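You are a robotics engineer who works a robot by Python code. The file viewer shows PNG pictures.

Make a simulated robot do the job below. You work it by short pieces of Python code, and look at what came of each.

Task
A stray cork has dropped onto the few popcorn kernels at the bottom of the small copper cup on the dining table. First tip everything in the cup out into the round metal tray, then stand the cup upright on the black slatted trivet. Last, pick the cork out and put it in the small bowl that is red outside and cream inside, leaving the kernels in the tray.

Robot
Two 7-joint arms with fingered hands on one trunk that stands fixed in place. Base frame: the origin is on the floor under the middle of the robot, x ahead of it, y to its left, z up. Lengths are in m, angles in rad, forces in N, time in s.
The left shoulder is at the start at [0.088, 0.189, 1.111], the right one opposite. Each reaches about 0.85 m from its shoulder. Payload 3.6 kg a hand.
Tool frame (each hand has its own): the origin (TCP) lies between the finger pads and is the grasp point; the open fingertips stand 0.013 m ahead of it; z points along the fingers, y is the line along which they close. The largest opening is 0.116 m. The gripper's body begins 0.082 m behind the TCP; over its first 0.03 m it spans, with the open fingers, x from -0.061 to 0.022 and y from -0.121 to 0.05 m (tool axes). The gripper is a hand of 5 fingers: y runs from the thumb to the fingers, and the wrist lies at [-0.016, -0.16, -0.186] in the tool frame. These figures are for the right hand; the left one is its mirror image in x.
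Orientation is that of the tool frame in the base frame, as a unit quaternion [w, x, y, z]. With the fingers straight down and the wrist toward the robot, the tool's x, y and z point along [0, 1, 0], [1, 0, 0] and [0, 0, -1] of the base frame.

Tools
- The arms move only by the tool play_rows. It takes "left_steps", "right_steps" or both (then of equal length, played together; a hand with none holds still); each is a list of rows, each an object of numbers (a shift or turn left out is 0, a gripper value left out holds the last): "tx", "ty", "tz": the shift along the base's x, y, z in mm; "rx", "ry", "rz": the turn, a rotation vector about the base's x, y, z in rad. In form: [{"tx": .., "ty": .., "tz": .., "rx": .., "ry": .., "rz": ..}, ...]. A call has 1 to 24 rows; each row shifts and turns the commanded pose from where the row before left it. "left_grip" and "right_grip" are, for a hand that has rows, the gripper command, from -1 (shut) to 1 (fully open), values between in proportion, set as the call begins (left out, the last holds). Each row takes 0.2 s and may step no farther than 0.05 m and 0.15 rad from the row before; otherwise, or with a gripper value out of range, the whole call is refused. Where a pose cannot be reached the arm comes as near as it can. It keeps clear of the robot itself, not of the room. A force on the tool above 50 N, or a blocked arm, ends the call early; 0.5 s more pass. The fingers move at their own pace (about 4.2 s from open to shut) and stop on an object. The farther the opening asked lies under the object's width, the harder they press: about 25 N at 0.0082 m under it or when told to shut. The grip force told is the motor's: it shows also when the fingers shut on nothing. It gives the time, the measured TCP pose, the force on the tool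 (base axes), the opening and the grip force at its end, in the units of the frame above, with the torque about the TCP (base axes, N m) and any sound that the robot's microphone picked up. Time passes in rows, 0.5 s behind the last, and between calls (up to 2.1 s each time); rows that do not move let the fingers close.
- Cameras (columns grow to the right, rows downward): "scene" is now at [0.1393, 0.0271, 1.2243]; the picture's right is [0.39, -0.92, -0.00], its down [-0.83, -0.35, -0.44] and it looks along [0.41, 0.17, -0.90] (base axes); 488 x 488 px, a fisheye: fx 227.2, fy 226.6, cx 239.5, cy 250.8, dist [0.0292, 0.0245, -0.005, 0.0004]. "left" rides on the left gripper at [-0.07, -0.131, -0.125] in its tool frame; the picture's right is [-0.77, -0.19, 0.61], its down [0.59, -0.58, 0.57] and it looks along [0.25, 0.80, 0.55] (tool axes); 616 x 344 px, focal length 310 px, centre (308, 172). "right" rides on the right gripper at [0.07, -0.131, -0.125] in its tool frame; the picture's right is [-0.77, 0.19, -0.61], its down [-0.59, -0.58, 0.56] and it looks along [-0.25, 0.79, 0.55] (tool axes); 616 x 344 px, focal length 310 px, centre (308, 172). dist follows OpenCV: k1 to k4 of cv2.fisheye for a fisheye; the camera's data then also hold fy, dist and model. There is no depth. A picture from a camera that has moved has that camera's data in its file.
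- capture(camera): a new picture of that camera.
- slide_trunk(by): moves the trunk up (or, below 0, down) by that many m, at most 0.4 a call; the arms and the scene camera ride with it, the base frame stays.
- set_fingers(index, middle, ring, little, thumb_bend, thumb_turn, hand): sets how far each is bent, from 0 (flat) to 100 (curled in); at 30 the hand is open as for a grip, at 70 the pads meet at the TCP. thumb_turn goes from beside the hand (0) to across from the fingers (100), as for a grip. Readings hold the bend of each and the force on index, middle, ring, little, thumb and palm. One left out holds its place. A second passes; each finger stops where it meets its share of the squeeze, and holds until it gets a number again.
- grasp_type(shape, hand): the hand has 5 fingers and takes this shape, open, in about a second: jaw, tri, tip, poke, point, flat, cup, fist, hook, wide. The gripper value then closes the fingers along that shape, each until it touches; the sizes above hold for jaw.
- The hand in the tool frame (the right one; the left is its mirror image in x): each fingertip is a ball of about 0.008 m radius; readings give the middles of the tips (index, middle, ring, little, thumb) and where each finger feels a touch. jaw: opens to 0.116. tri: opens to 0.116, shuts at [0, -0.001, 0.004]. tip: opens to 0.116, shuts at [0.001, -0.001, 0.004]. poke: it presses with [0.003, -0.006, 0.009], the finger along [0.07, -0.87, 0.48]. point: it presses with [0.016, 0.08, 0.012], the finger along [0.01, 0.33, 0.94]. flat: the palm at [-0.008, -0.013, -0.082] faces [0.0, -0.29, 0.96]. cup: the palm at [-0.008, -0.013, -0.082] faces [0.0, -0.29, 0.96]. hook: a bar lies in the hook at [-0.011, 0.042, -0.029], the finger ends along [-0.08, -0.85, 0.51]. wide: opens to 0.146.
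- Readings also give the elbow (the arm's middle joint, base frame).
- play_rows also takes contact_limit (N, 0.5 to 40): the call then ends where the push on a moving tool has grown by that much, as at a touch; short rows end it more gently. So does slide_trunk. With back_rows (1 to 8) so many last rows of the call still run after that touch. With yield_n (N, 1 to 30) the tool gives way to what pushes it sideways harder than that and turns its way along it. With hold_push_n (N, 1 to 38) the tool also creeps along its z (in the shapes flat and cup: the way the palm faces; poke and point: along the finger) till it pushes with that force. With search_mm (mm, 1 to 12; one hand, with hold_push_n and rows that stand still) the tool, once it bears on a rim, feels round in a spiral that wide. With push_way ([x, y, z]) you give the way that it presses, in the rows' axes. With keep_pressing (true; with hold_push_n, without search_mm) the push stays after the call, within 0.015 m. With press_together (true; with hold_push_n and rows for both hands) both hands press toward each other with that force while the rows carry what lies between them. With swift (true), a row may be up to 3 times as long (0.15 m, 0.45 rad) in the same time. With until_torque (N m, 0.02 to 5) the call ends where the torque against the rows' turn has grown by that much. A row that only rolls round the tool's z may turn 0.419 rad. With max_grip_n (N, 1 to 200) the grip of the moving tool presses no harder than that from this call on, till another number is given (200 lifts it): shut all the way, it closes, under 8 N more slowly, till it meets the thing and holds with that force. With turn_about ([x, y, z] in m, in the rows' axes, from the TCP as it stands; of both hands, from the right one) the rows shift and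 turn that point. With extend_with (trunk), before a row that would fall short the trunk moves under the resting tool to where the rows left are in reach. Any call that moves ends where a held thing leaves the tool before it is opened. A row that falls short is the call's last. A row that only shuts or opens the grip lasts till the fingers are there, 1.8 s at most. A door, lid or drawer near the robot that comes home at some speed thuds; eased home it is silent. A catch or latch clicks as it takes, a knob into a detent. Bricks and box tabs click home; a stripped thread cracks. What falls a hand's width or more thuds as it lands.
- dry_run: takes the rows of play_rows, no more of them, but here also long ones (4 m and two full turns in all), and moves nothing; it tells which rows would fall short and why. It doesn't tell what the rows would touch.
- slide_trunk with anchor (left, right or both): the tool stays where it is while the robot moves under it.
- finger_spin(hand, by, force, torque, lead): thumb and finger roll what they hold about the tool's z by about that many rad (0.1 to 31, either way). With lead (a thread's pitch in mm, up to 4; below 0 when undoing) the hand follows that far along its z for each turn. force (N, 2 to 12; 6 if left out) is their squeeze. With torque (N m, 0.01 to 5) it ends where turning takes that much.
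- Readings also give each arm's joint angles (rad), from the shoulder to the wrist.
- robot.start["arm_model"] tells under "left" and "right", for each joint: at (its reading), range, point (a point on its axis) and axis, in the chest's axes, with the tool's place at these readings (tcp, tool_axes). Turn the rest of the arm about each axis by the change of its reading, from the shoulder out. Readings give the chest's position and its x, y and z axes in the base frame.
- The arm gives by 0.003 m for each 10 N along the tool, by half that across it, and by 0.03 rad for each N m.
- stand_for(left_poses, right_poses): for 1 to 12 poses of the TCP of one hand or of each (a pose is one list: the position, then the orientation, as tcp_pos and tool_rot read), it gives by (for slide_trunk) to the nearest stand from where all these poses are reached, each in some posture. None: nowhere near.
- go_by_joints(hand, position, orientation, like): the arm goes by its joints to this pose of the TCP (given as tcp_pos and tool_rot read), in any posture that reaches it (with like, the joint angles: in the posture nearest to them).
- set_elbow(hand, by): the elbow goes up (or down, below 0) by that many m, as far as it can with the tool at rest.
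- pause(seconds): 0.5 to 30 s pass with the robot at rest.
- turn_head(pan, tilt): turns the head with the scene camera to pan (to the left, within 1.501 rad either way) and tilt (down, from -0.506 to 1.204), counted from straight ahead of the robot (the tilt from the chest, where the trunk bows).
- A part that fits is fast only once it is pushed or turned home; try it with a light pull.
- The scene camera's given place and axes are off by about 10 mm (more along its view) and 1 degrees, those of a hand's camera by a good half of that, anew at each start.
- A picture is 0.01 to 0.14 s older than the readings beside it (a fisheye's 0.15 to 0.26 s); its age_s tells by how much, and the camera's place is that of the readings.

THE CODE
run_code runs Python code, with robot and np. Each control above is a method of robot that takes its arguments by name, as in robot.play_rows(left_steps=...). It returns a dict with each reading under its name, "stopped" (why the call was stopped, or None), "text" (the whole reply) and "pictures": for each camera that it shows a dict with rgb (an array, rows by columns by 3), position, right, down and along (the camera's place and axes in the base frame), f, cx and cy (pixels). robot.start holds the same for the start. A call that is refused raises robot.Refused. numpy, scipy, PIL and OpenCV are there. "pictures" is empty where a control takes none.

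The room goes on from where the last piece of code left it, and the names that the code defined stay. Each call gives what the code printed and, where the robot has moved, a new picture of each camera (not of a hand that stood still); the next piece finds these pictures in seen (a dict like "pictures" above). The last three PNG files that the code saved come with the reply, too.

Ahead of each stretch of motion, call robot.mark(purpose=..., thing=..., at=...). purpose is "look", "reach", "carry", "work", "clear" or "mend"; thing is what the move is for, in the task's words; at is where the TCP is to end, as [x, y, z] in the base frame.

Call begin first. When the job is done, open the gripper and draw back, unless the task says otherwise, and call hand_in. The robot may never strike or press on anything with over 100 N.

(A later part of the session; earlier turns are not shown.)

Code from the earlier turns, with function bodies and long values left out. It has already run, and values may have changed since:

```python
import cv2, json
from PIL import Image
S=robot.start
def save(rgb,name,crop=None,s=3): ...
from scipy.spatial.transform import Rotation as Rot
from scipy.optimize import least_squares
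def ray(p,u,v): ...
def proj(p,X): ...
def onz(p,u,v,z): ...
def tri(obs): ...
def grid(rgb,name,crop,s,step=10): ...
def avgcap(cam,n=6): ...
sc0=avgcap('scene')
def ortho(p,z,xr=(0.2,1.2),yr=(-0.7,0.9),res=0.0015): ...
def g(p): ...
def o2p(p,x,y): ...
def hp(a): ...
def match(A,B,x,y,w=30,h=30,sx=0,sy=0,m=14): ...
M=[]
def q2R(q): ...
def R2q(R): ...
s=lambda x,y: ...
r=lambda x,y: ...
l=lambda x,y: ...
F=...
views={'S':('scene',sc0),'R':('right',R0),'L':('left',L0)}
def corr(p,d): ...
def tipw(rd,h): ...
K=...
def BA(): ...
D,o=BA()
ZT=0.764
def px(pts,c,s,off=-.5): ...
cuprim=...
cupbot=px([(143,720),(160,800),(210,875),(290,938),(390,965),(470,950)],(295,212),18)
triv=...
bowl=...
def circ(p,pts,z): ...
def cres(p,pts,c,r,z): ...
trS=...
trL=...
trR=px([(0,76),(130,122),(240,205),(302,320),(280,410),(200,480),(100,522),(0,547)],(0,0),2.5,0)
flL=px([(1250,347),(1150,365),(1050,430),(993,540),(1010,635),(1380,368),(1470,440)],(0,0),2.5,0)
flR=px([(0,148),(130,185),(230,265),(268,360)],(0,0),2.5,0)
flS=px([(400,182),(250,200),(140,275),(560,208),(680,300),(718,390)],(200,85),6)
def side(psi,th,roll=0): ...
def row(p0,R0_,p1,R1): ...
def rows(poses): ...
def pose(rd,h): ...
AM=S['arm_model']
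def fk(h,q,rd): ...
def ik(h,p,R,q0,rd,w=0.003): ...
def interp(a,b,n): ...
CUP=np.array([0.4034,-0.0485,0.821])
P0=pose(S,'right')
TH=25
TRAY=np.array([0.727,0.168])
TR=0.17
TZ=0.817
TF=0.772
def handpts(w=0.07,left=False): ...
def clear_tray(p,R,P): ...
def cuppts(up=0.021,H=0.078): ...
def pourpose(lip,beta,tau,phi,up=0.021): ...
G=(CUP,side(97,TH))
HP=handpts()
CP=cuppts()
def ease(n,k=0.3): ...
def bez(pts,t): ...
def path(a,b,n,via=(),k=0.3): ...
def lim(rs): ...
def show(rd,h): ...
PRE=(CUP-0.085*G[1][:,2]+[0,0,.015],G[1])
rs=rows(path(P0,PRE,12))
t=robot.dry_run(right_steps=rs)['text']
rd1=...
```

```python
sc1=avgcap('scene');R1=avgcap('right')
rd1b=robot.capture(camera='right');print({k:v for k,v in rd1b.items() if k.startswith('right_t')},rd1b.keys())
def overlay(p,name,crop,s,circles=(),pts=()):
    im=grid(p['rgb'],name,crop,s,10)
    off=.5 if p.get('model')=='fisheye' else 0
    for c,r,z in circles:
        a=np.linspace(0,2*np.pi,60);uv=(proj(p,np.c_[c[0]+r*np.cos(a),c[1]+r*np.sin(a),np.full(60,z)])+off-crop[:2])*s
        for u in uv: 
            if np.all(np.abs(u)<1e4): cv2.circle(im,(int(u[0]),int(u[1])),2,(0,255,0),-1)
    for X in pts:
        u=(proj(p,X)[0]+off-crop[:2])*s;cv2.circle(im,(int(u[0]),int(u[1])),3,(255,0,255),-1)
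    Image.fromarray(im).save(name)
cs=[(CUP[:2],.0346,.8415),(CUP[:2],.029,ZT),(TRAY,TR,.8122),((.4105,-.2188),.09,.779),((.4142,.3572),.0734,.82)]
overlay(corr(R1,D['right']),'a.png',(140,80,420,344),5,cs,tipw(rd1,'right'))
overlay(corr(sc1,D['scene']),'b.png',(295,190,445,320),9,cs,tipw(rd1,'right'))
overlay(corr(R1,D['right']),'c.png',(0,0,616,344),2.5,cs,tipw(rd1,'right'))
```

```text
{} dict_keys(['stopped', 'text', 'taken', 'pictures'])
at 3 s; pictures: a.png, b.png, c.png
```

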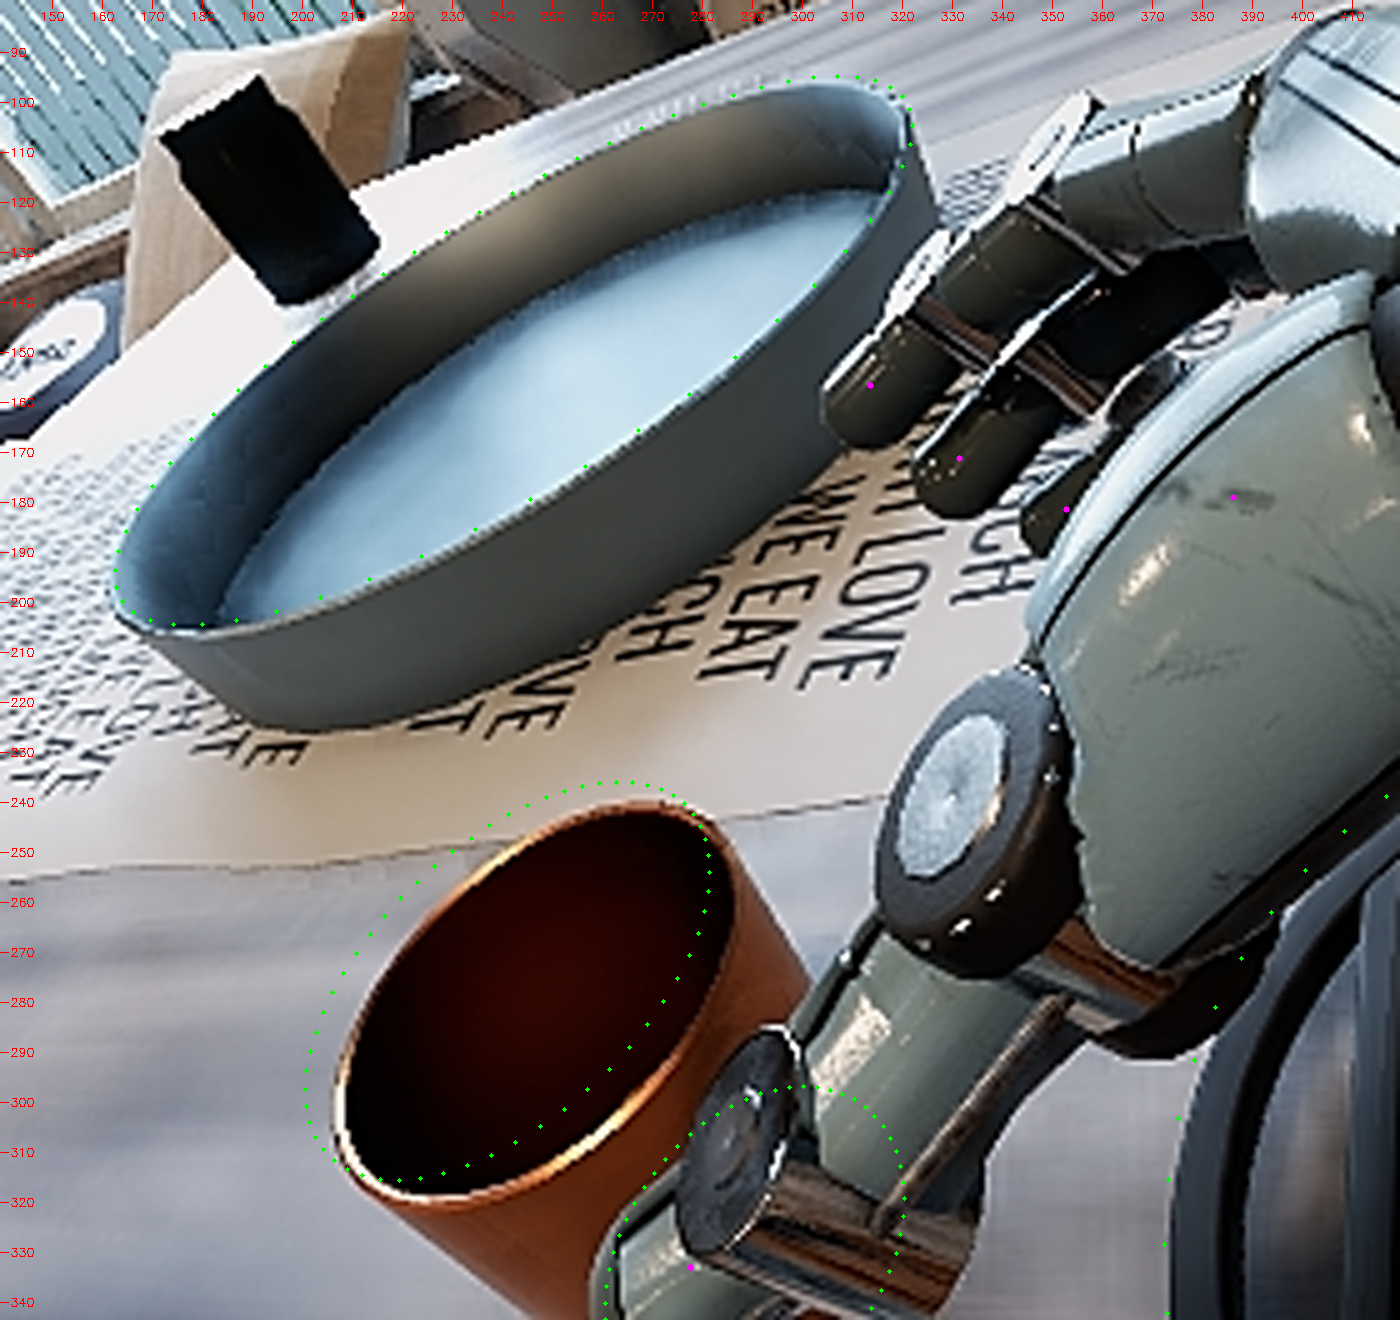

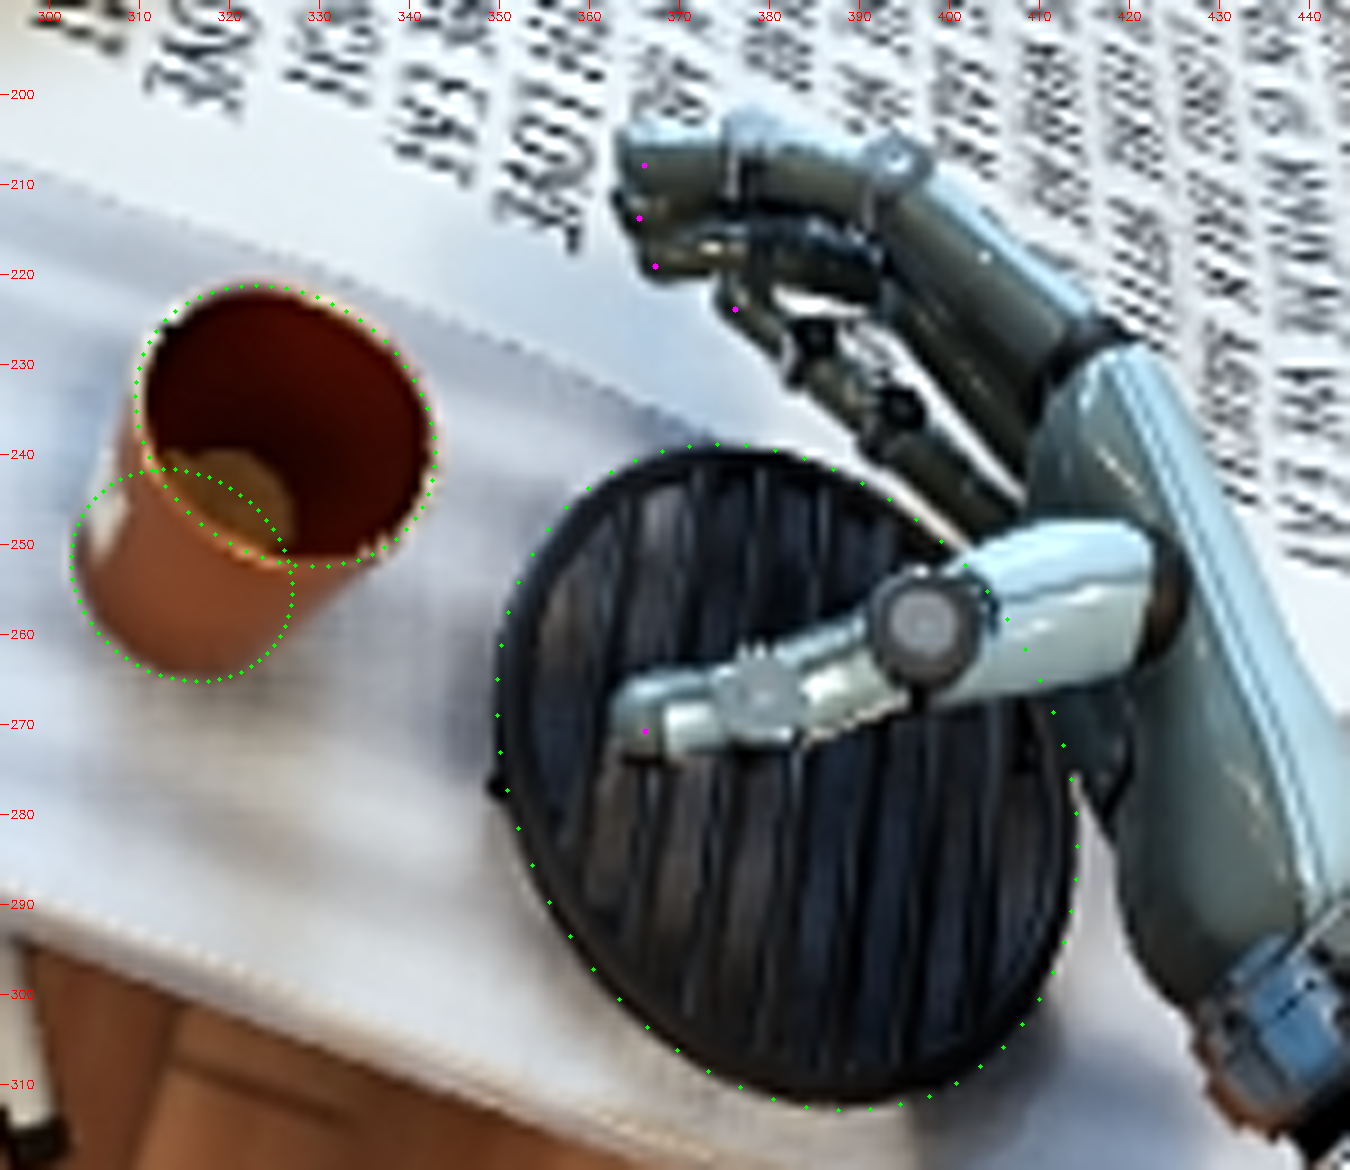

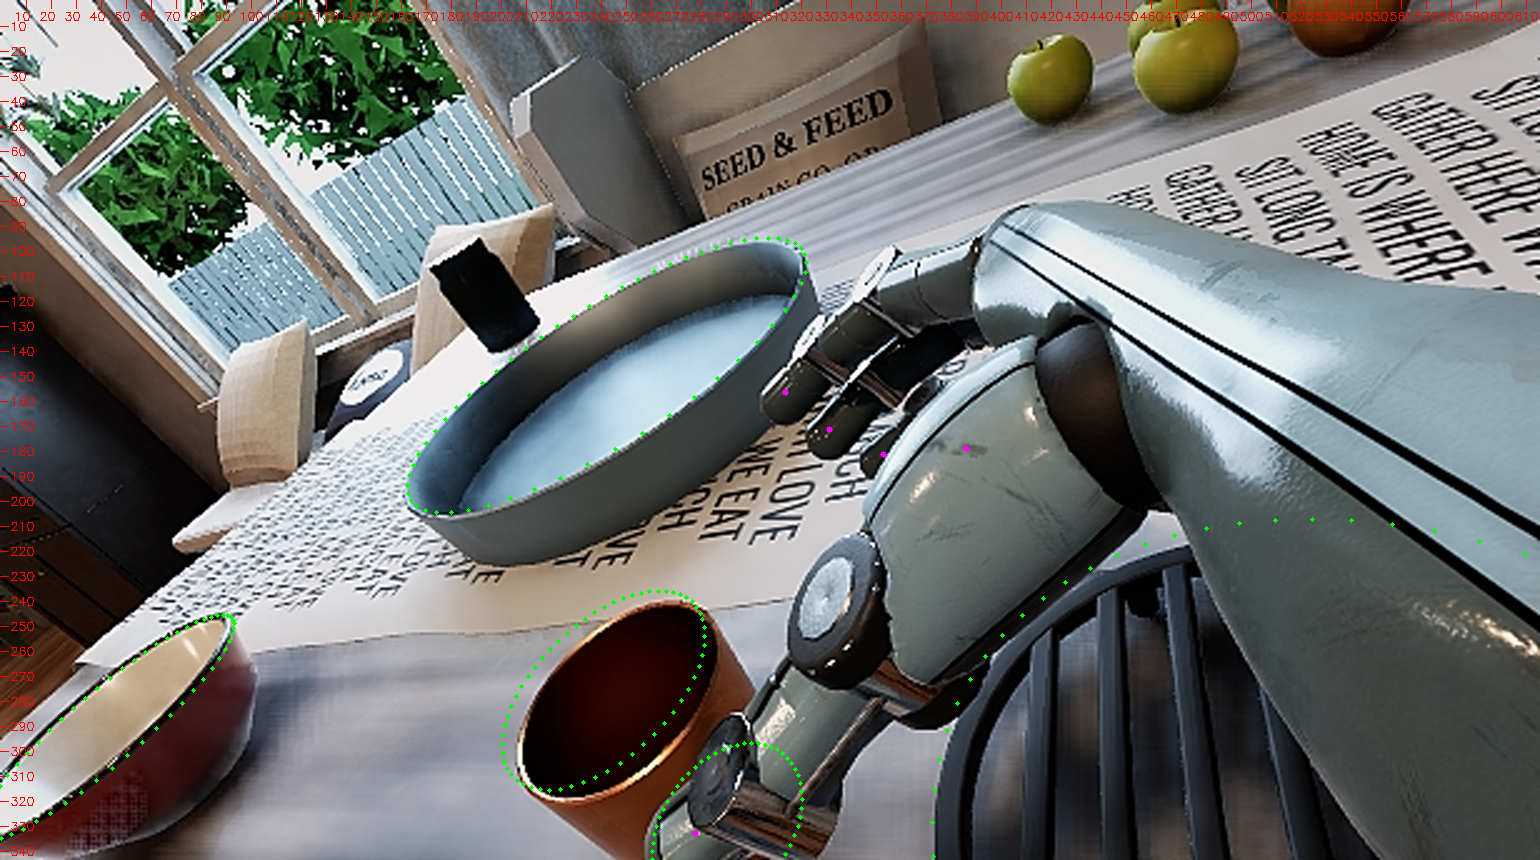

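```python
views['R1']=('right',R1);views['S1']=('scene',sc1)
a5=lambda pts:px(pts,(140,80),5,0);c25=lambda pts:px(pts,(0,0),2.5,0)
F[0]['R1']=np.array(c25([(880,104)])[0]);F[1]['R1']=np.array(c25([(709,178)])[0]);F[2]['R1']=np.array(c25([(785,145)])[0]);F[6]['R1']=np.array(c25([(1050,78)])[0]);F[7]['R1']=np.array(c25([(1186,61)])[0])
tw=tipw(rd1,'right')
K+=[('S1',tw[0],np.array(px([(642,156)],(295,190),9)[0]),1.),('S1',tw[4],np.array(px([(643,727)],(295,190),9)[0]),1.),('S1',tw[3],np.array(px([(738,303)],(295,190),9)[0]),1.)]
CI={'cuprim':([.4034,-.0485,.8415,.0346],[('S',cuprim),('R1',a5([(640,805),(540,838),(450,908),(370,1010),(338,1110),(370,1180),(440,1202),(540,1172),(630,1105),(710,1000),(738,900),(712,828)]))]),
'tray':([.727,.168,.812,.17],[('S',trS),('L',trL),('R',trR),('R1',a5([(830,84),(650,132),(450,233),(280,357),(150,495),(116,590),(190,633),(380,586),(600,468),(800,315),(900,170),(895,108)]))]),
'floor':([.727,.168,.772,.157],[('S',flS),('L',flL),('R',flR),('R1',a5([(860,190),(700,207),(550,280),(400,385),(280,510),(225,600)]))]),
'bowl':([.414,.357,.82,.0734],[('S',bowl),('R1',c25([(222,616),(160,645),(80,707),(0,787),(215,665),(150,730),(70,795),(0,838)]))]),
'triv':([.4105,-.2188,.779,.09],[('S',triv),('R1',c25([(1185,545),(1100,572),(1020,630),(970,705),(940,790),(935,850)]))])}
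def circd(p,pts,c):
    a=np.linspace(0,2*np.pi,181);uv=proj(p,np.c_[c[0]+c[3]*np.cos(a),c[1]+c[3]*np.sin(a),np.full(181,c[2])]);out=[]
    mid=(uv[1:]+uv[:-1])/2;tg=np.diff(uv,axis=0);tg/=np.linalg.norm(tg,axis=1)[:,None]
    for u in pts:
        d=np.array(u)-mid;i=np.argmin((d**2).sum(1));out.append(d[i,0]*tg[i,1]-d[i,1]*tg[i,0])
    return np.array(out)
def BA():
    cams=['scene','right','left']
    X0=[onz(views[list(m)[0]][1],*m[list(m)[0]],0.77) for m in M]+[tri([(views[k][1],*uv) for k,uv in m.items()])[0] for m in F]
    n=19+3*len(X0)
    x0=np.r_[np.concatenate([D[c] for c in cams]),0.764,np.ravel(X0),np.ravel([v[0] for v in CI.values()])]
    sig=np.r_[[.006,.006,.014],[.011]*3,([.0035,.0035,.008]+[.007]*3)*2]
    def f(x):
        C={k:corr(p,x[6*cams.index(c):6*cams.index(c)+6]) for k,(c,p) in views.items()}
        P=x[19:n].reshape(-1,3);rr=[x[:18]/sig]
        for i,m in enumerate(M+F):
            for k,uv in m.items(): rr.append((proj(C[k],P[i])[0]-uv)/0.6)
            if i<len(M): rr.append([(P[i,2]-x[18])/0.0015])
        for v,X,uv,sg in K: rr.append((proj(C[v],X)[0]-uv)/sg)
        for c,(nm,(_,ob)) in zip(x[n:].reshape(-1,4),CI.items()):
            for v,pts in ob: rr.append(circd(C[v],pts,c)/(0.7 if nm in('cuprim','bowl') else 2))
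        return np.concatenate(rr)
    o=least_squares(f,x0,loss='soft_l1',f_scale=2,x_scale=0.01,max_nfev=25)
    cov=np.linalg.inv(o.jac.T@o.jac);sd=np.sqrt(np.diag(cov))
    print('cost',o.cost,len(o.fun),'z',o.x[18],sd[18]);print(o.x[:18].reshape(3,6))
    for nm,c,s_ in zip(CI,o.x[n:].reshape(-1,4),sd[n:].reshape(-1,4)): print(nm,c,s_)
    return {c:o.x[6*i:6*i+6] for i,c in enumerate(cams)},dict(zip(CI,o.x[n:].reshape(-1,4))),o.x[18]
D,OB,zr=BA()
SC=corr(sc0,D['scene'])
o=least_squares(lambda x:cres(SC,cupbot,OB['cuprim'][:2],x[0],x[1]),[.03,.76]);print('cup bottom',o.x)
```

```text
cost 30.5920343313867 338 z 0.7606213425719031 0.0022274809129103497
[[ 0.0017  0.001   0.0185 -0.0138  0.0042  0.0055]
 [ 0.0023  0.0049  0.0019 -0.0057 -0.0098  0.0035]
 [-0.0012 -0.0042 -0.0085 -0.0036  0.0023  0.0018]]
cuprim [ 0.4051 -0.0489  0.8341  0.0349] [0.0013 0.001  0.0011 0.0003]
tray [0.7241 0.1715 0.8106 0.1702] [0.0031 0.0014 0.0019 0.0011]
floor [0.7252 0.1705 0.7689 0.1577] [0.0039 0.002  0.0032 0.0022]
bowl [0.4104 0.357  0.8212 0.0728] [0.0022 0.0028 0.0019 0.0006]
triv [ 0.4112 -0.2202  0.7739  0.0913] [0.0027 0.0018 0.0035 0.0018]
cup bottom [0.0297 0.758 ]
at 3 s; pictures: none, as the robot has not moved
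```

```python
ZT=0.758;TRAY=np.array([0.7245,0.171]);TZ=0.812;TF=0.769
CUP=np.array([0.405,-0.047,0.8135]);G=(CUP,G[1])
robot.mark(purpose='reach',thing='small copper cup',at=CUP.tolist())
rs=rows(path(PRE,G,7));print(lim(rs))
rd2=robot.play_rows(right_steps=rs,right_grip=0.65);show(rd2,'right')
if rd2['stopped'] is None and np.linalg.norm(rd2['right_wrist_force'])<3 and max(rd2['right_finger forces'])<0.6:
    rd3=robot.play_rows(right_steps=[{}]*5,right_grip=-1,max_grip_n=14);show(rd3,'right')
```

```text
(np.float64(17.665033561696116), np.float64(0.0), 7)
stopped None t 4.7
  right_tcp_pos [0.4074, -0.0479, 0.8145]
  right_tool_rot [-0.401, 0.559, 0.631, 0.358]
  right_wrist_force [0.4, -0.3, 0.7]
  right_wrist_torque [0.01, 0.0, 0.0]
  right_gripper_width 0.0958
  right_finger_force 0.0
  right_shape jaw
  right_bend [37.0, 37.0, 37.0, 37.0, 38.0, 98.0]
  right_finger forces [0.0, 0.0, 0.0, 0.1, 0.1, 0.0]
  right_fingertips [[0.0081, 0.0558, 0.0044], [-0.01, 0.0557, 0.0037], [-0.0273, 0.0575, 0.0003], [-0.0443, 0.059, -0.0162], [0.001, -0.0559, 0.0034]]
  right_joint angles [-0.176, 0.365, -0.072, 2.269, 1.124, -0.801, 0.464]
  right_elbow [-0.0074, -0.3021, 0.8194]
  right joints allow a turn about the tool's z of [1.047, -0.175]
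  chest position [0.0479, -0.0003, 1.1059]
stopped None t 6.9
  right_tcp_pos [0.4074, -0.0481, 0.8149]
  right_tool_rot [-0.401, 0.559, 0.631, 0.358]
  right_wrist_force [0.9, 0.0, 0.5]
  right_mean force [-0.09, -0.07, 0.04]
  right_wrist_torque [-0.02, -0.03, 0.0]
  right_gripper_width 0.0718
  right_finger_force 13.7
  right_shape jaw
  right_bend [46.0, 45.0, 47.0, 49.0, 45.0, 99.0]
  right_finger forces [7.5, 4.3, 1.9, 0.1, 13.6, 0.0]
  right_fingertips [[0.0081, 0.043, 0.0049], [-0.0094, 0.0438, 0.0039], [-0.0271, 0.0405, -0.0004], [-0.0437, 0.0406, -0.0158], [-0.0003, -0.0426, 0.0055]]
  right_touch [[0.0087, 0.0373, 0.0039], [-0.0097, 0.0388, 0.0033], [-0.0264, 0.0358, 0.0006], None, [0.0043, -0.0266, -0.0117]]
  right_joint angles [-0.176, 0.365, -0.072, 2.269, 1.126, -0.801, 0.463]
  right_elbow [-0.0074, -0.3026, 0.8207]
  right joints allow a turn about the tool's z of [1.047, -0.175]
  chest position [0.0479, -0.0002, 1.1059]
at 7 s; pictures: scene, right
```

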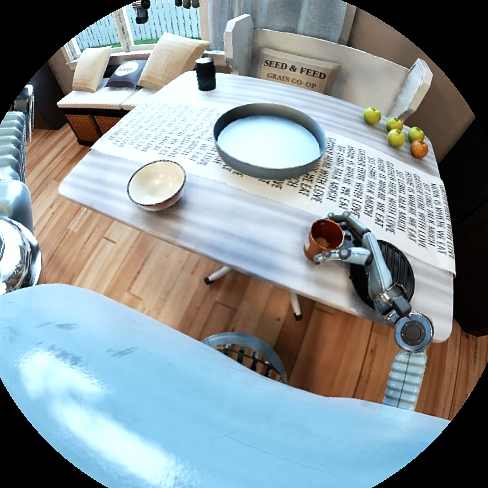

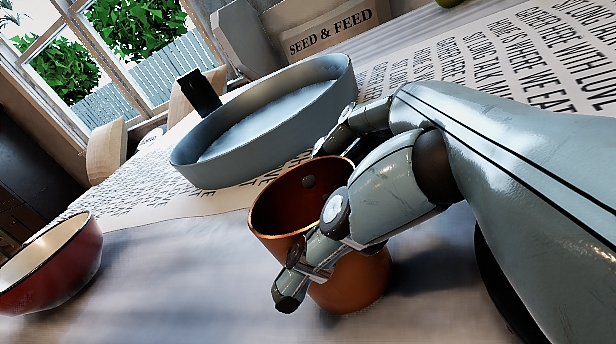

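```python
sc3=avgcap('scene');R3=avgcap('right')
cs=[(OB['cuprim'][:2],.0349,.8341),(OB['cuprim'][:2],.0297,ZT),(TRAY,TR,.8106),(OB['triv'][:2],.0913,.774)]
overlay(corr(R3,D['right']),'a.png',(220,120,420,330),6,cs,tipw(rd3,'right'))
overlay(corr(sc3,D['scene']),'b.png',(290,195,390,285),12,cs,tipw(rd3,'right'))
```

```text
at 7 s; pictures: a.png, b.png
```

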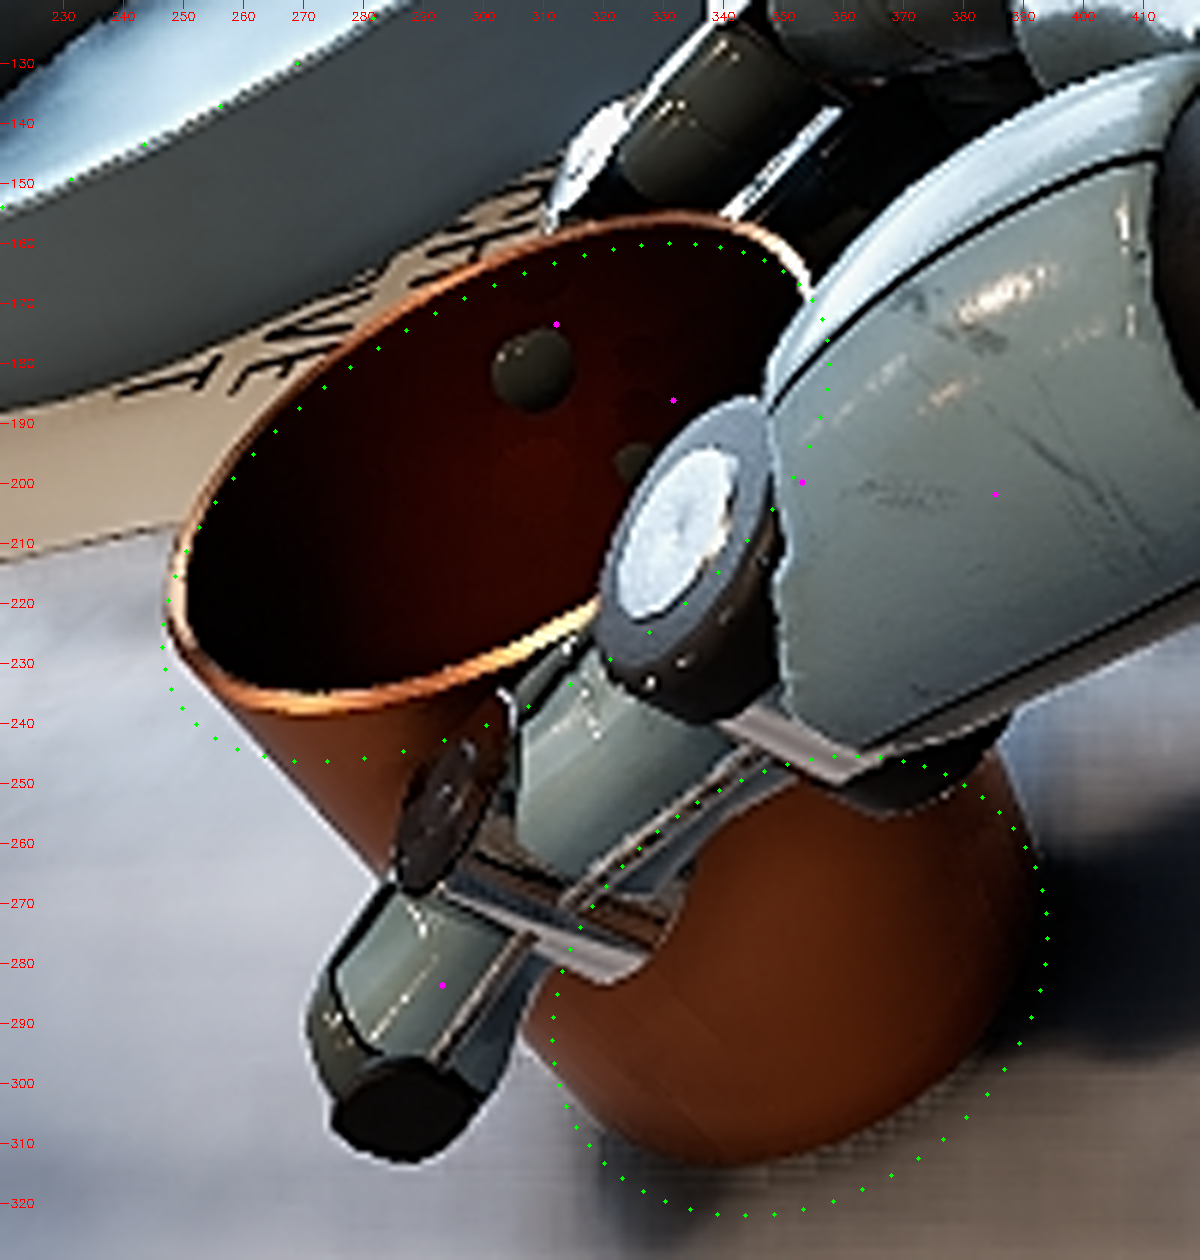

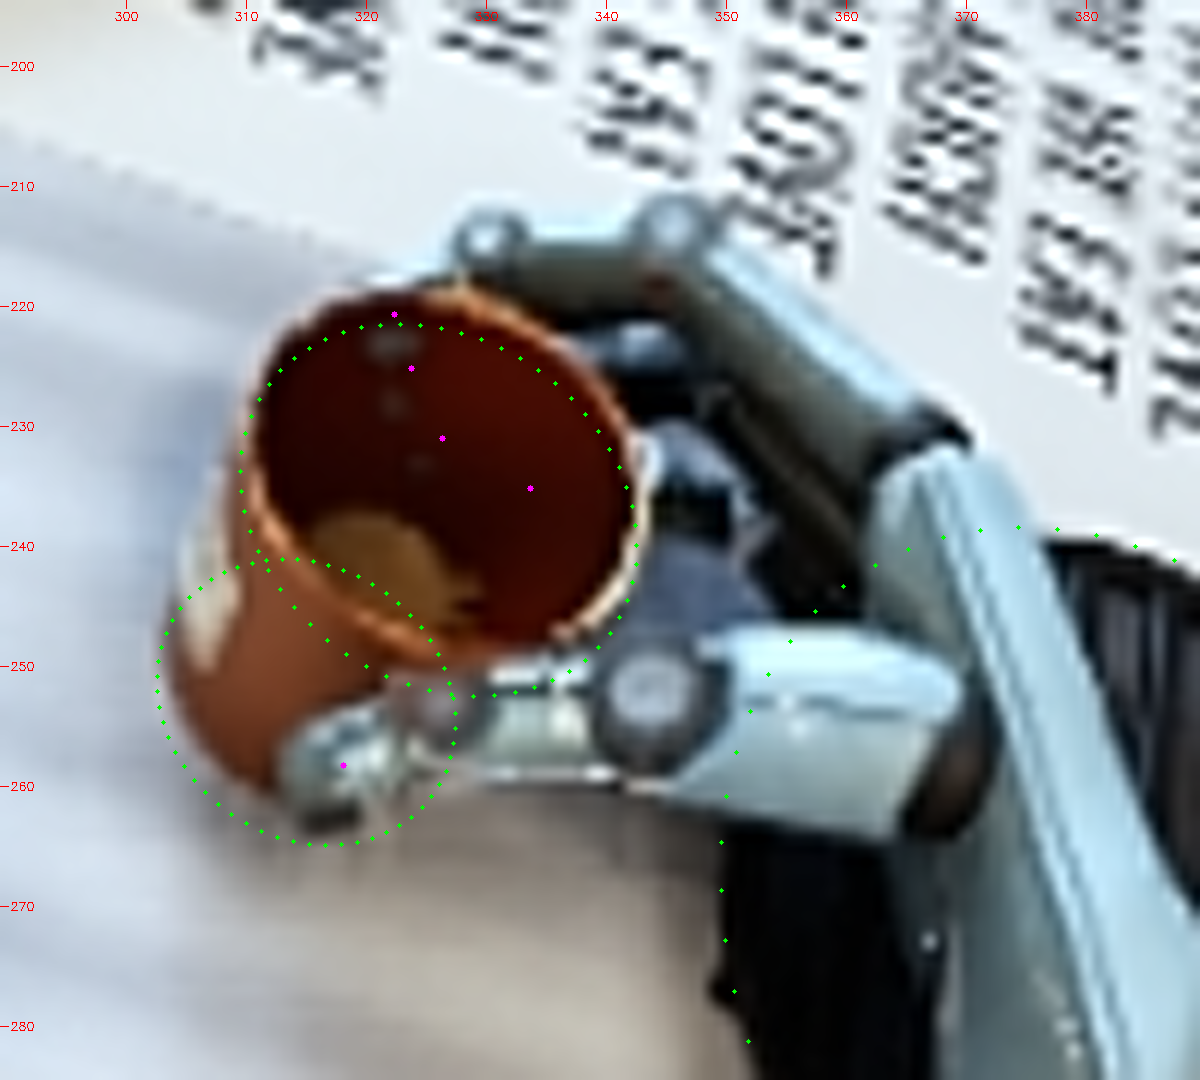

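```python
def circ3(c,n,r,N=181):
    n=n/np.linalg.norm(n);u=np.cross(n,[0.3,1,0.2]);u/=np.linalg.norm(u);v=np.cross(n,u);a=np.linspace(0,2*np.pi,N)
    return c+r*(np.outer(np.cos(a),u)+np.outer(np.sin(a),v))
def curved(p,pts,X):
    uv=proj(p,X);out=[];mid=(uv[1:]+uv[:-1])/2;tg=np.diff(uv,axis=0);tg/=np.linalg.norm(tg,axis=1)[:,None]
    for u in pts:
        d=np.array(u)-mid;i=np.argmin((d**2).sum(1));out.append(d[i,0]*tg[i,1]-d[i,1]*tg[i,0])
    return np.array(out)
rimR=px([(660,217),(540,240),(400,298),(280,395),(200,510),(175,600),(215,682),(320,705),(450,675),(570,622),(750,232),(800,280)],(220,120),6,0)
botR=px([(560,1090),(630,1145),(720,1166),(830,1148),(930,1095),(1000,1020)],(220,120),6,0)
rimS=px([(450,290),(540,335),(615,410),(643,500),(615,590),(540,648),(460,658),(370,630),(290,555),(255,480),(265,370),(340,300)],(290,195),12)
botS=px([(168,640),(185,710),(225,765),(270,795)],(290,195),12)
Rc=corr(R3,D['right']);Sc=corr(sc3,D['scene'])
def f(x):
    n=np.r_[x[3:5],1];n/=np.linalg.norm(n)
    A=circ3(x[:3],n,x[5]);B=circ3(x[:3]-n*x[6],n,x[7])
    return np.r_[curved(Rc,rimR,A),curved(Sc,rimS,A)*2,curved(Rc,botR,B),curved(Sc,botS,B)*2]
o=least_squares(f,[.41,-.049,.836,0.05,0,.035,.076,.029],x_scale=.01);print(o.x,np.std(o.fun))
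p3,Rm3=pose(rd3,'right');n=np.r_[o.x[3:5],1];n/=np.linalg.norm(n)
cupA=Rm3.T@n;cupC=Rm3.T@(o.x[:3]-p3);CH=o.x[6];print(cupA,cupC,'bottom',o.x[:3]-n*CH)
```

```text
[ 0.4097 -0.0477  0.8358 -0.0054  0.0238  0.0343  0.0723  0.0322] 1.0328528530452907
[ 0.9166  0.001  -0.3997] [ 0.019   0.0024 -0.0087] bottom [ 0.4101 -0.0494  0.7635]
at 7 s; pictures: none, as the robot has not moved
```

```python
print(np.round(o.fun,1))
def fitrim(c,pts,x0,r=None):
    def f(x):
        return curved(c,pts,circ3(x[:3],np.r_[x[3:5],1],0.0349))
    o=least_squares(f,x0,x_scale=.01);return o.x,np.std(o.fun)
print(fitrim(Rc,rimR,[.41,-.049,.836,0.05,0]));print(fitrim(Sc,rimS,[.41,-.049,.836,0.05,0]))
print('before',fitrim(corr(R1,D['right']),CI['cuprim'][1][1][1],[.41,-.049,.836,0.05,0]),fitrim(SC,cuprim,[.41,-.049,.836,0.05,0]))
A=np.r_[circ3(o.x[:3],n,o.x[5],50),circ3(o.x[:3]-n*CH,n,o.x[7],50)]
overlay(Rc,'a.png',(220,120,420,330),6,(),A);overlay(Sc,'b.png',(290,195,390,285),12,(),A)
```

```text
[ 1.5  0.9 -0.8 -0.7  0.1  0.1 -0.4 -0.4 -0.1 -0.9  1.7  0.9 -2.2 -1.1 -1.4 -1.   0.3  0.5  0.4  0.4  1.1  1.  -0.1 -1.6 -0.9 -0.6 -0.7 -0.6 -0.7
  0.1  1.2  1.7  1.6  1.7]
(array([ 0.4129, -0.0448,  0.8331, -0.0081,  0.0035]), np.float64(0.4049514236591334))
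(array([ 0.4141, -0.0489,  0.8318, -0.0368, -0.0034]), np.float64(0.14280414194372917))
before (array([ 0.4046, -0.0495,  0.8345,  0.0071,  0.0106]), np.float64(0.2837475816738129)) (array([ 0.4051, -0.0489,  0.8348, -0.0207, -0.0124]), np.float64(0.1157737821135178))
at 7 s; pictures: a.png, b.png
```

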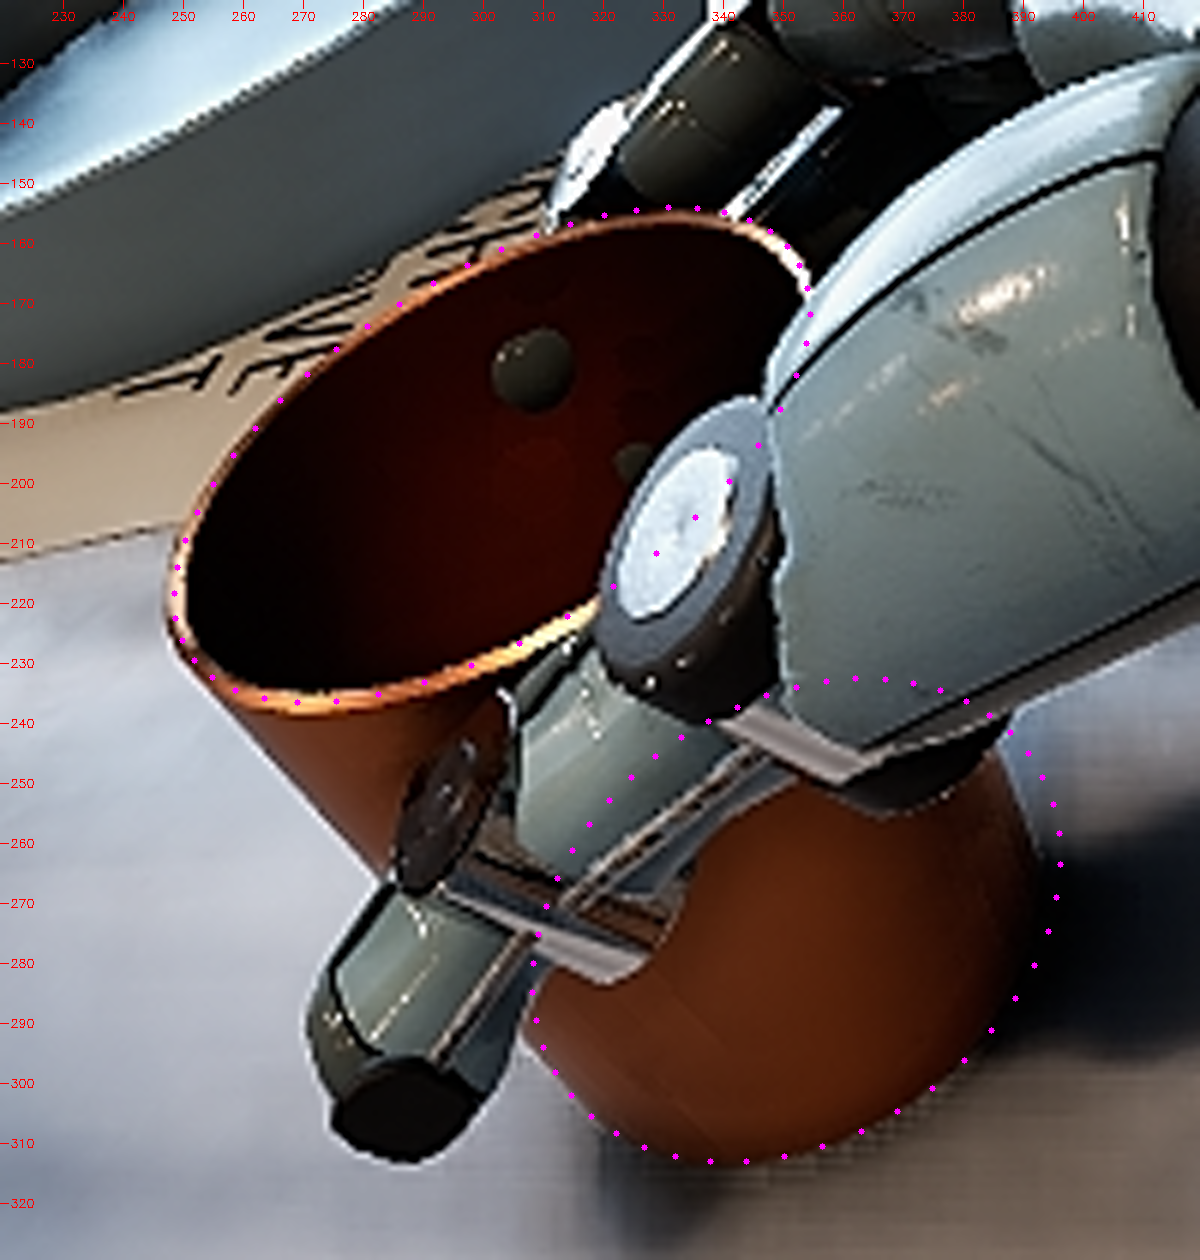

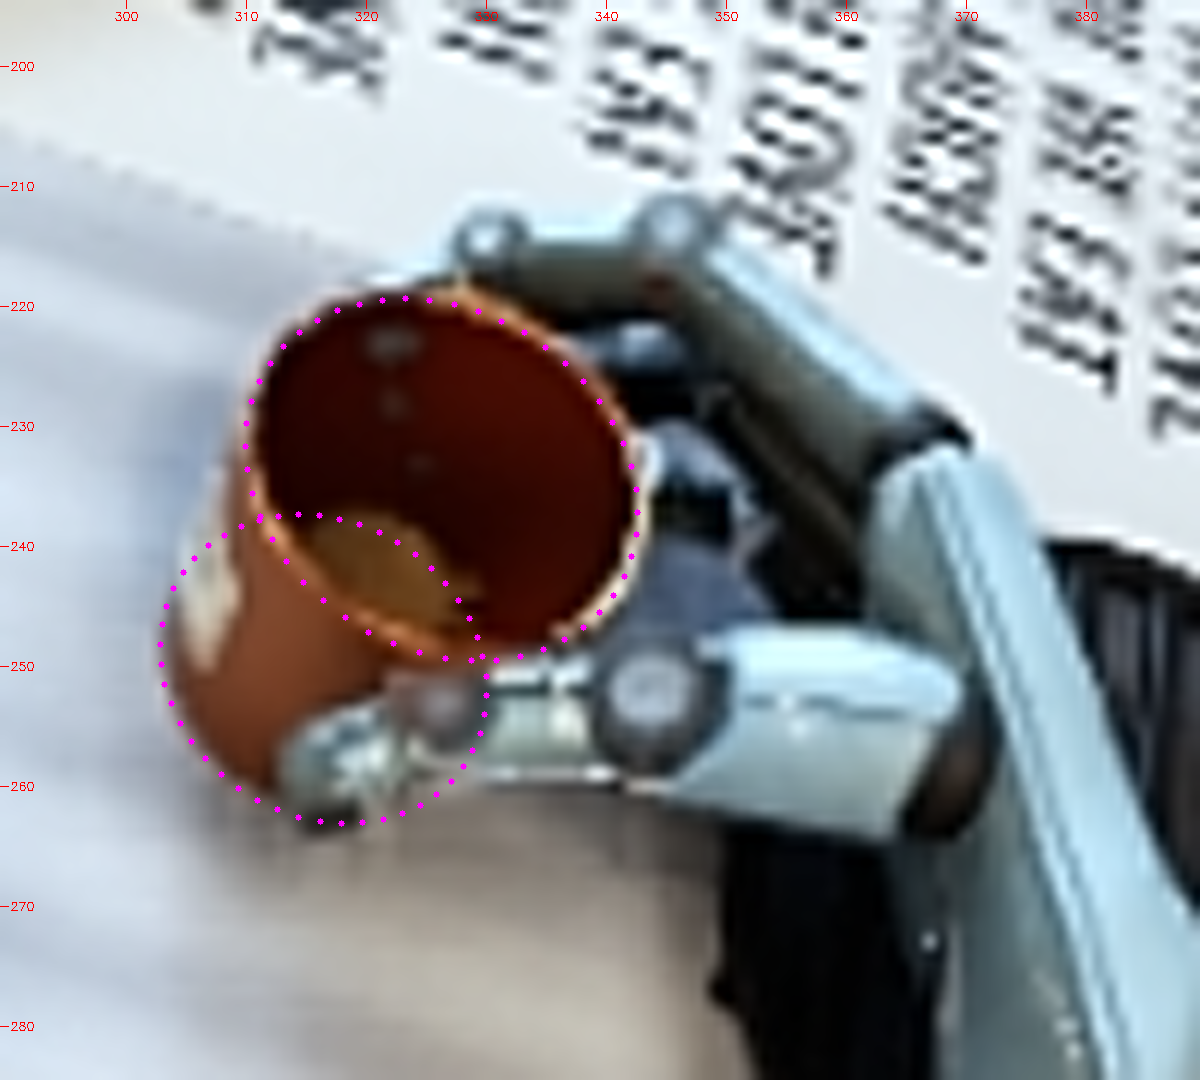

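```python
PHI=12
def pour_at(tau):
    beta=np.interp(tau,[0,90,135,150],[88,137,160,166])
    # lowest point of the cup above the tray floor
    low=np.interp(tau,[0,20,60,95,135,150],[0.85,0.843,0.817,0.799,0.803,0.818])
    z=low+max(0,0.076*np.cos(np.radians(tau))-0.005*np.sin(np.radians(tau)))
    x=np.interp(tau,[0,20,90,150],[0.66,0.685,0.738,0.742]);y=np.interp(tau,[0,20,90,150],[0.12,0.135,0.15,0.15])
    return pourpose([x,y,z],beta,tau,PHI)
carry=path(G,pour_at(20),15,via=[CUP+[0,0,.085],CUP+[.08,.04,.13]])
taus=np.r_[20,24,30,37,44,51,58,65,72,78,84,89,94,98,102,106,110,114,118,122,126,129,131]
pour=[pour_at(t) for t in taus]
print(lim(rows(carry)),lim(rows(pour)))
q=np.array(rd3['right_joint angles'])
for b in carry[1:]+pour[1:]+[pour_at(140),pour_at(150)]:
    q,e=ik('right',*b,q,rd3);print(b[0],np.round(q,2),round(e,4),np.round(clear_tray(*b,HP),3),np.round(clear_tray(*b,CP),3))
print(robot.dry_run(right_steps=rows(carry+pour[4::3]))['text'])
```

```text
(np.float64(44.66568334642082), np.float64(0.03608161022854782), 15) (np.float64(11.29899858889591), np.float64(0.13908696860971329), 22)
[ 0.4051 -0.047   0.8172] [-0.17  0.37 -0.07  2.28  1.12 -0.81  0.48] 0.0 [0.165 0.006] [ 0.183 -0.009]
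[ 0.4058 -0.0466  0.8277] [-0.15  0.38 -0.06  2.31  1.09 -0.85  0.52] 0.0 [0.165 0.017] [0.183 0.001]
[ 0.4087 -0.0452  0.8428] [-0.11  0.39 -0.04  2.35  1.05 -0.91  0.59] 0.0 [0.164 0.033] [0.181 0.016]
[ 0.4152 -0.0419  0.8598] [-0.04  0.4  -0.03  2.37  1.02 -0.98  0.67] 0.0 [0.161 0.051] [0.176 0.032]
[ 0.4259 -0.0366  0.8758] [ 0.05  0.42 -0.03  2.38  0.99 -1.06  0.74] 0.0 [0.154 0.068] [0.167 0.047]
[ 0.4407 -0.0292  0.8896] [ 0.15  0.43 -0.04  2.37  0.97 -1.12  0.8 ] 0.0 [0.144 0.083] [0.153 0.06 ]
[ 0.4597 -0.0197  0.9009] [ 0.26  0.44 -0.06  2.33  0.95 -1.17  0.84] 0.0 [0.131 0.095] [0.135 0.071]
[ 0.483  -0.0081  0.9096] [ 0.37  0.43 -0.09  2.26  0.93 -1.21  0.86] 0.0 [0.114 0.105] [0.113 0.079]
[0.5109 0.0058 0.9155] [ 0.49  0.42 -0.12  2.16  0.92 -1.23  0.85] 0.0 [0.096 0.112] [0.089 0.085]
[0.5436 0.022  0.9185] [ 0.61  0.41 -0.16  2.03  0.91 -1.23  0.83] 0.0 [0.081 0.116] [0.063 0.087]
[0.5811 0.0407 0.9184] [ 0.73  0.38 -0.19  1.86  0.91 -1.21  0.77] 0.0 [0.074 0.116] [0.045 0.087]
[0.621  0.0606 0.9154] [ 0.85  0.34 -0.22  1.65  0.91 -1.17  0.7 ] 0.0 [0.072 0.114] [0.041 0.083]
[0.657  0.0784 0.9108] [ 0.96  0.3  -0.24  1.44  0.93 -1.12  0.61] 0.0 [0.076 0.11 ] [0.046 0.078]
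[0.6821 0.0909 0.9066] [ 1.04  0.27 -0.25  1.27  0.95 -1.08  0.53] 0.0 [0.08  0.106] [0.054 0.074]
[0.6912 0.0954 0.9049] [ 1.08  0.26 -0.25  1.21  0.96 -1.06  0.5 ] 0.0 [0.08  0.104] [0.058 0.072]
[0.6958 0.0961 0.9028] [ 1.13  0.26 -0.27  1.14  0.96 -1.09  0.44] 0.0 [0.081 0.103] [0.058 0.07 ]
[0.7027 0.0976 0.8991] [ 1.21  0.26 -0.31  1.04  0.97 -1.11  0.36] 0.0 [0.081 0.1  ] [0.058 0.066]
[0.7105 0.1001 0.8939] [ 1.3   0.24 -0.35  0.91  0.96 -1.13  0.25] 0.0 [0.082 0.097] [0.057 0.062]
[0.718  0.1033 0.8878] [ 1.39  0.21 -0.39  0.78  0.95 -1.13  0.13] 0.0 [0.081 0.093] [0.056 0.058]
[0.7251 0.1071 0.8808] [ 1.47  0.17 -0.43  0.64  0.93 -1.1   0.01] 0.0 [0.081 0.089] [0.055 0.053]
[0.7317 0.1115 0.8729] [ 1.55  0.11 -0.47  0.48  0.91 -1.05 -0.11] 0.0001 [0.08  0.082] [0.054 0.049]
[0.7377 0.1164 0.8649] [ 1.65  0.04 -0.48  0.25  0.91 -0.97 -0.27] 0.0005 [0.08  0.074] [0.054 0.046]
[0.743  0.1216 0.8564] [ 1.68 -0.01 -0.54  0.19  0.88 -0.91 -0.34] 0.0036 [0.079 0.064] [0.054 0.042]
[0.747  0.1263 0.8485] [ 1.67 -0.04 -0.61  0.19  0.86 -0.87 -0.37] 0.005 [0.078 0.055] [0.054 0.039]
[0.7504 0.131  0.8402] [ 1.67 -0.06 -0.68  0.19  0.83 -0.82 -0.39] 0.0052 [0.076 0.046] [0.054 0.036]
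[0.7529 0.1349 0.8367] [ 1.66 -0.08 -0.74  0.19  0.81 -0.78 -0.41] 0.0042 [0.076 0.042] [0.055 0.033]
[0.7522 0.1379 0.8359] [ 1.64 -0.08 -0.79  0.25  0.75 -0.78 -0.39] 0.0001 [0.079 0.04 ] [0.057 0.031]
[0.7509 0.14   0.8369] [ 1.56 -0.02 -0.86  0.47  0.64 -0.84 -0.29] 0.0001 [0.083 0.041] [0.059 0.03 ]
[0.7494 0.142  0.8383] [ 1.53  0.01 -0.9   0.59  0.57 -0.86 -0.25] 0.0 [0.081 0.042] [0.062 0.031]
[0.7477 0.144  0.8395] [ 1.5   0.04 -0.95  0.68  0.5  -0.87 -0.21] 0.0 [0.072 0.043] [0.065 0.031]
[0.7459 0.1458 0.8406] [ 1.47  0.06 -0.98  0.76  0.43 -0.87 -0.18] 0.0 [0.063 0.044] [0.068 0.032]
[0.7439 0.1475 0.8414] [ 1.44  0.08 -1.02  0.84  0.36 -0.87 -0.16] 0.0 [0.054 0.045] [0.072 0.032]
[0.7417 0.149  0.8421] [ 1.42  0.1  -1.05  0.9   0.29 -0.87 -0.14] 0.0 [0.044 0.046] [0.077 0.032]
[0.7395 0.1503 0.8425] [ 1.4   0.12 -1.09  0.96  0.21 -0.86 -0.11] 0.0 [0.034 0.047] [0.082 0.033]
[0.7371 0.1515 0.8428] [ 1.37  0.13 -1.11  1.01  0.12 -0.85 -0.09] 0.0 [0.025 0.047] [0.087 0.033]
[0.7354 0.1522 0.8428] [ 1.35  0.14 -1.14  1.04  0.06 -0.84 -0.08] 0.0 [0.018 0.048] [0.091 0.033]
[0.7341 0.1527 0.8428] [ 1.34  0.15 -1.15  1.06  0.01 -0.84 -0.06] 0.0 [0.013 0.048] [0.094 0.034]
[0.7287 0.1541 0.8466] [ 1.29  0.18 -1.2   1.13 -0.2  -0.81 -0.  ] 0.0 [0.001 0.031] [0.108 0.039]
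[0.7228 0.1548 0.8537] [ 1.23  0.21 -1.24  1.17 -0.47 -0.77  0.08] 0.0 [-0.002  0.011] [0.112 0.049]
right hand would fall short: row 18 (row 18: the arm is stretched; short by 0.022 m and 0.244 rad; another posture of the arm reaches the last pose; with extend_with the robot looks for a place from which the rows are in reach)
right fingertips at the last pose, as now bent (base frame): [[0.756, 0.187, 0.827], [0.764, 0.187, 0.844], [0.765, 0.186, 0.862], [0.761, 0.192, 0.883], [0.718, 0.112, 0.848]]
at 7 s; pictures: scene
```

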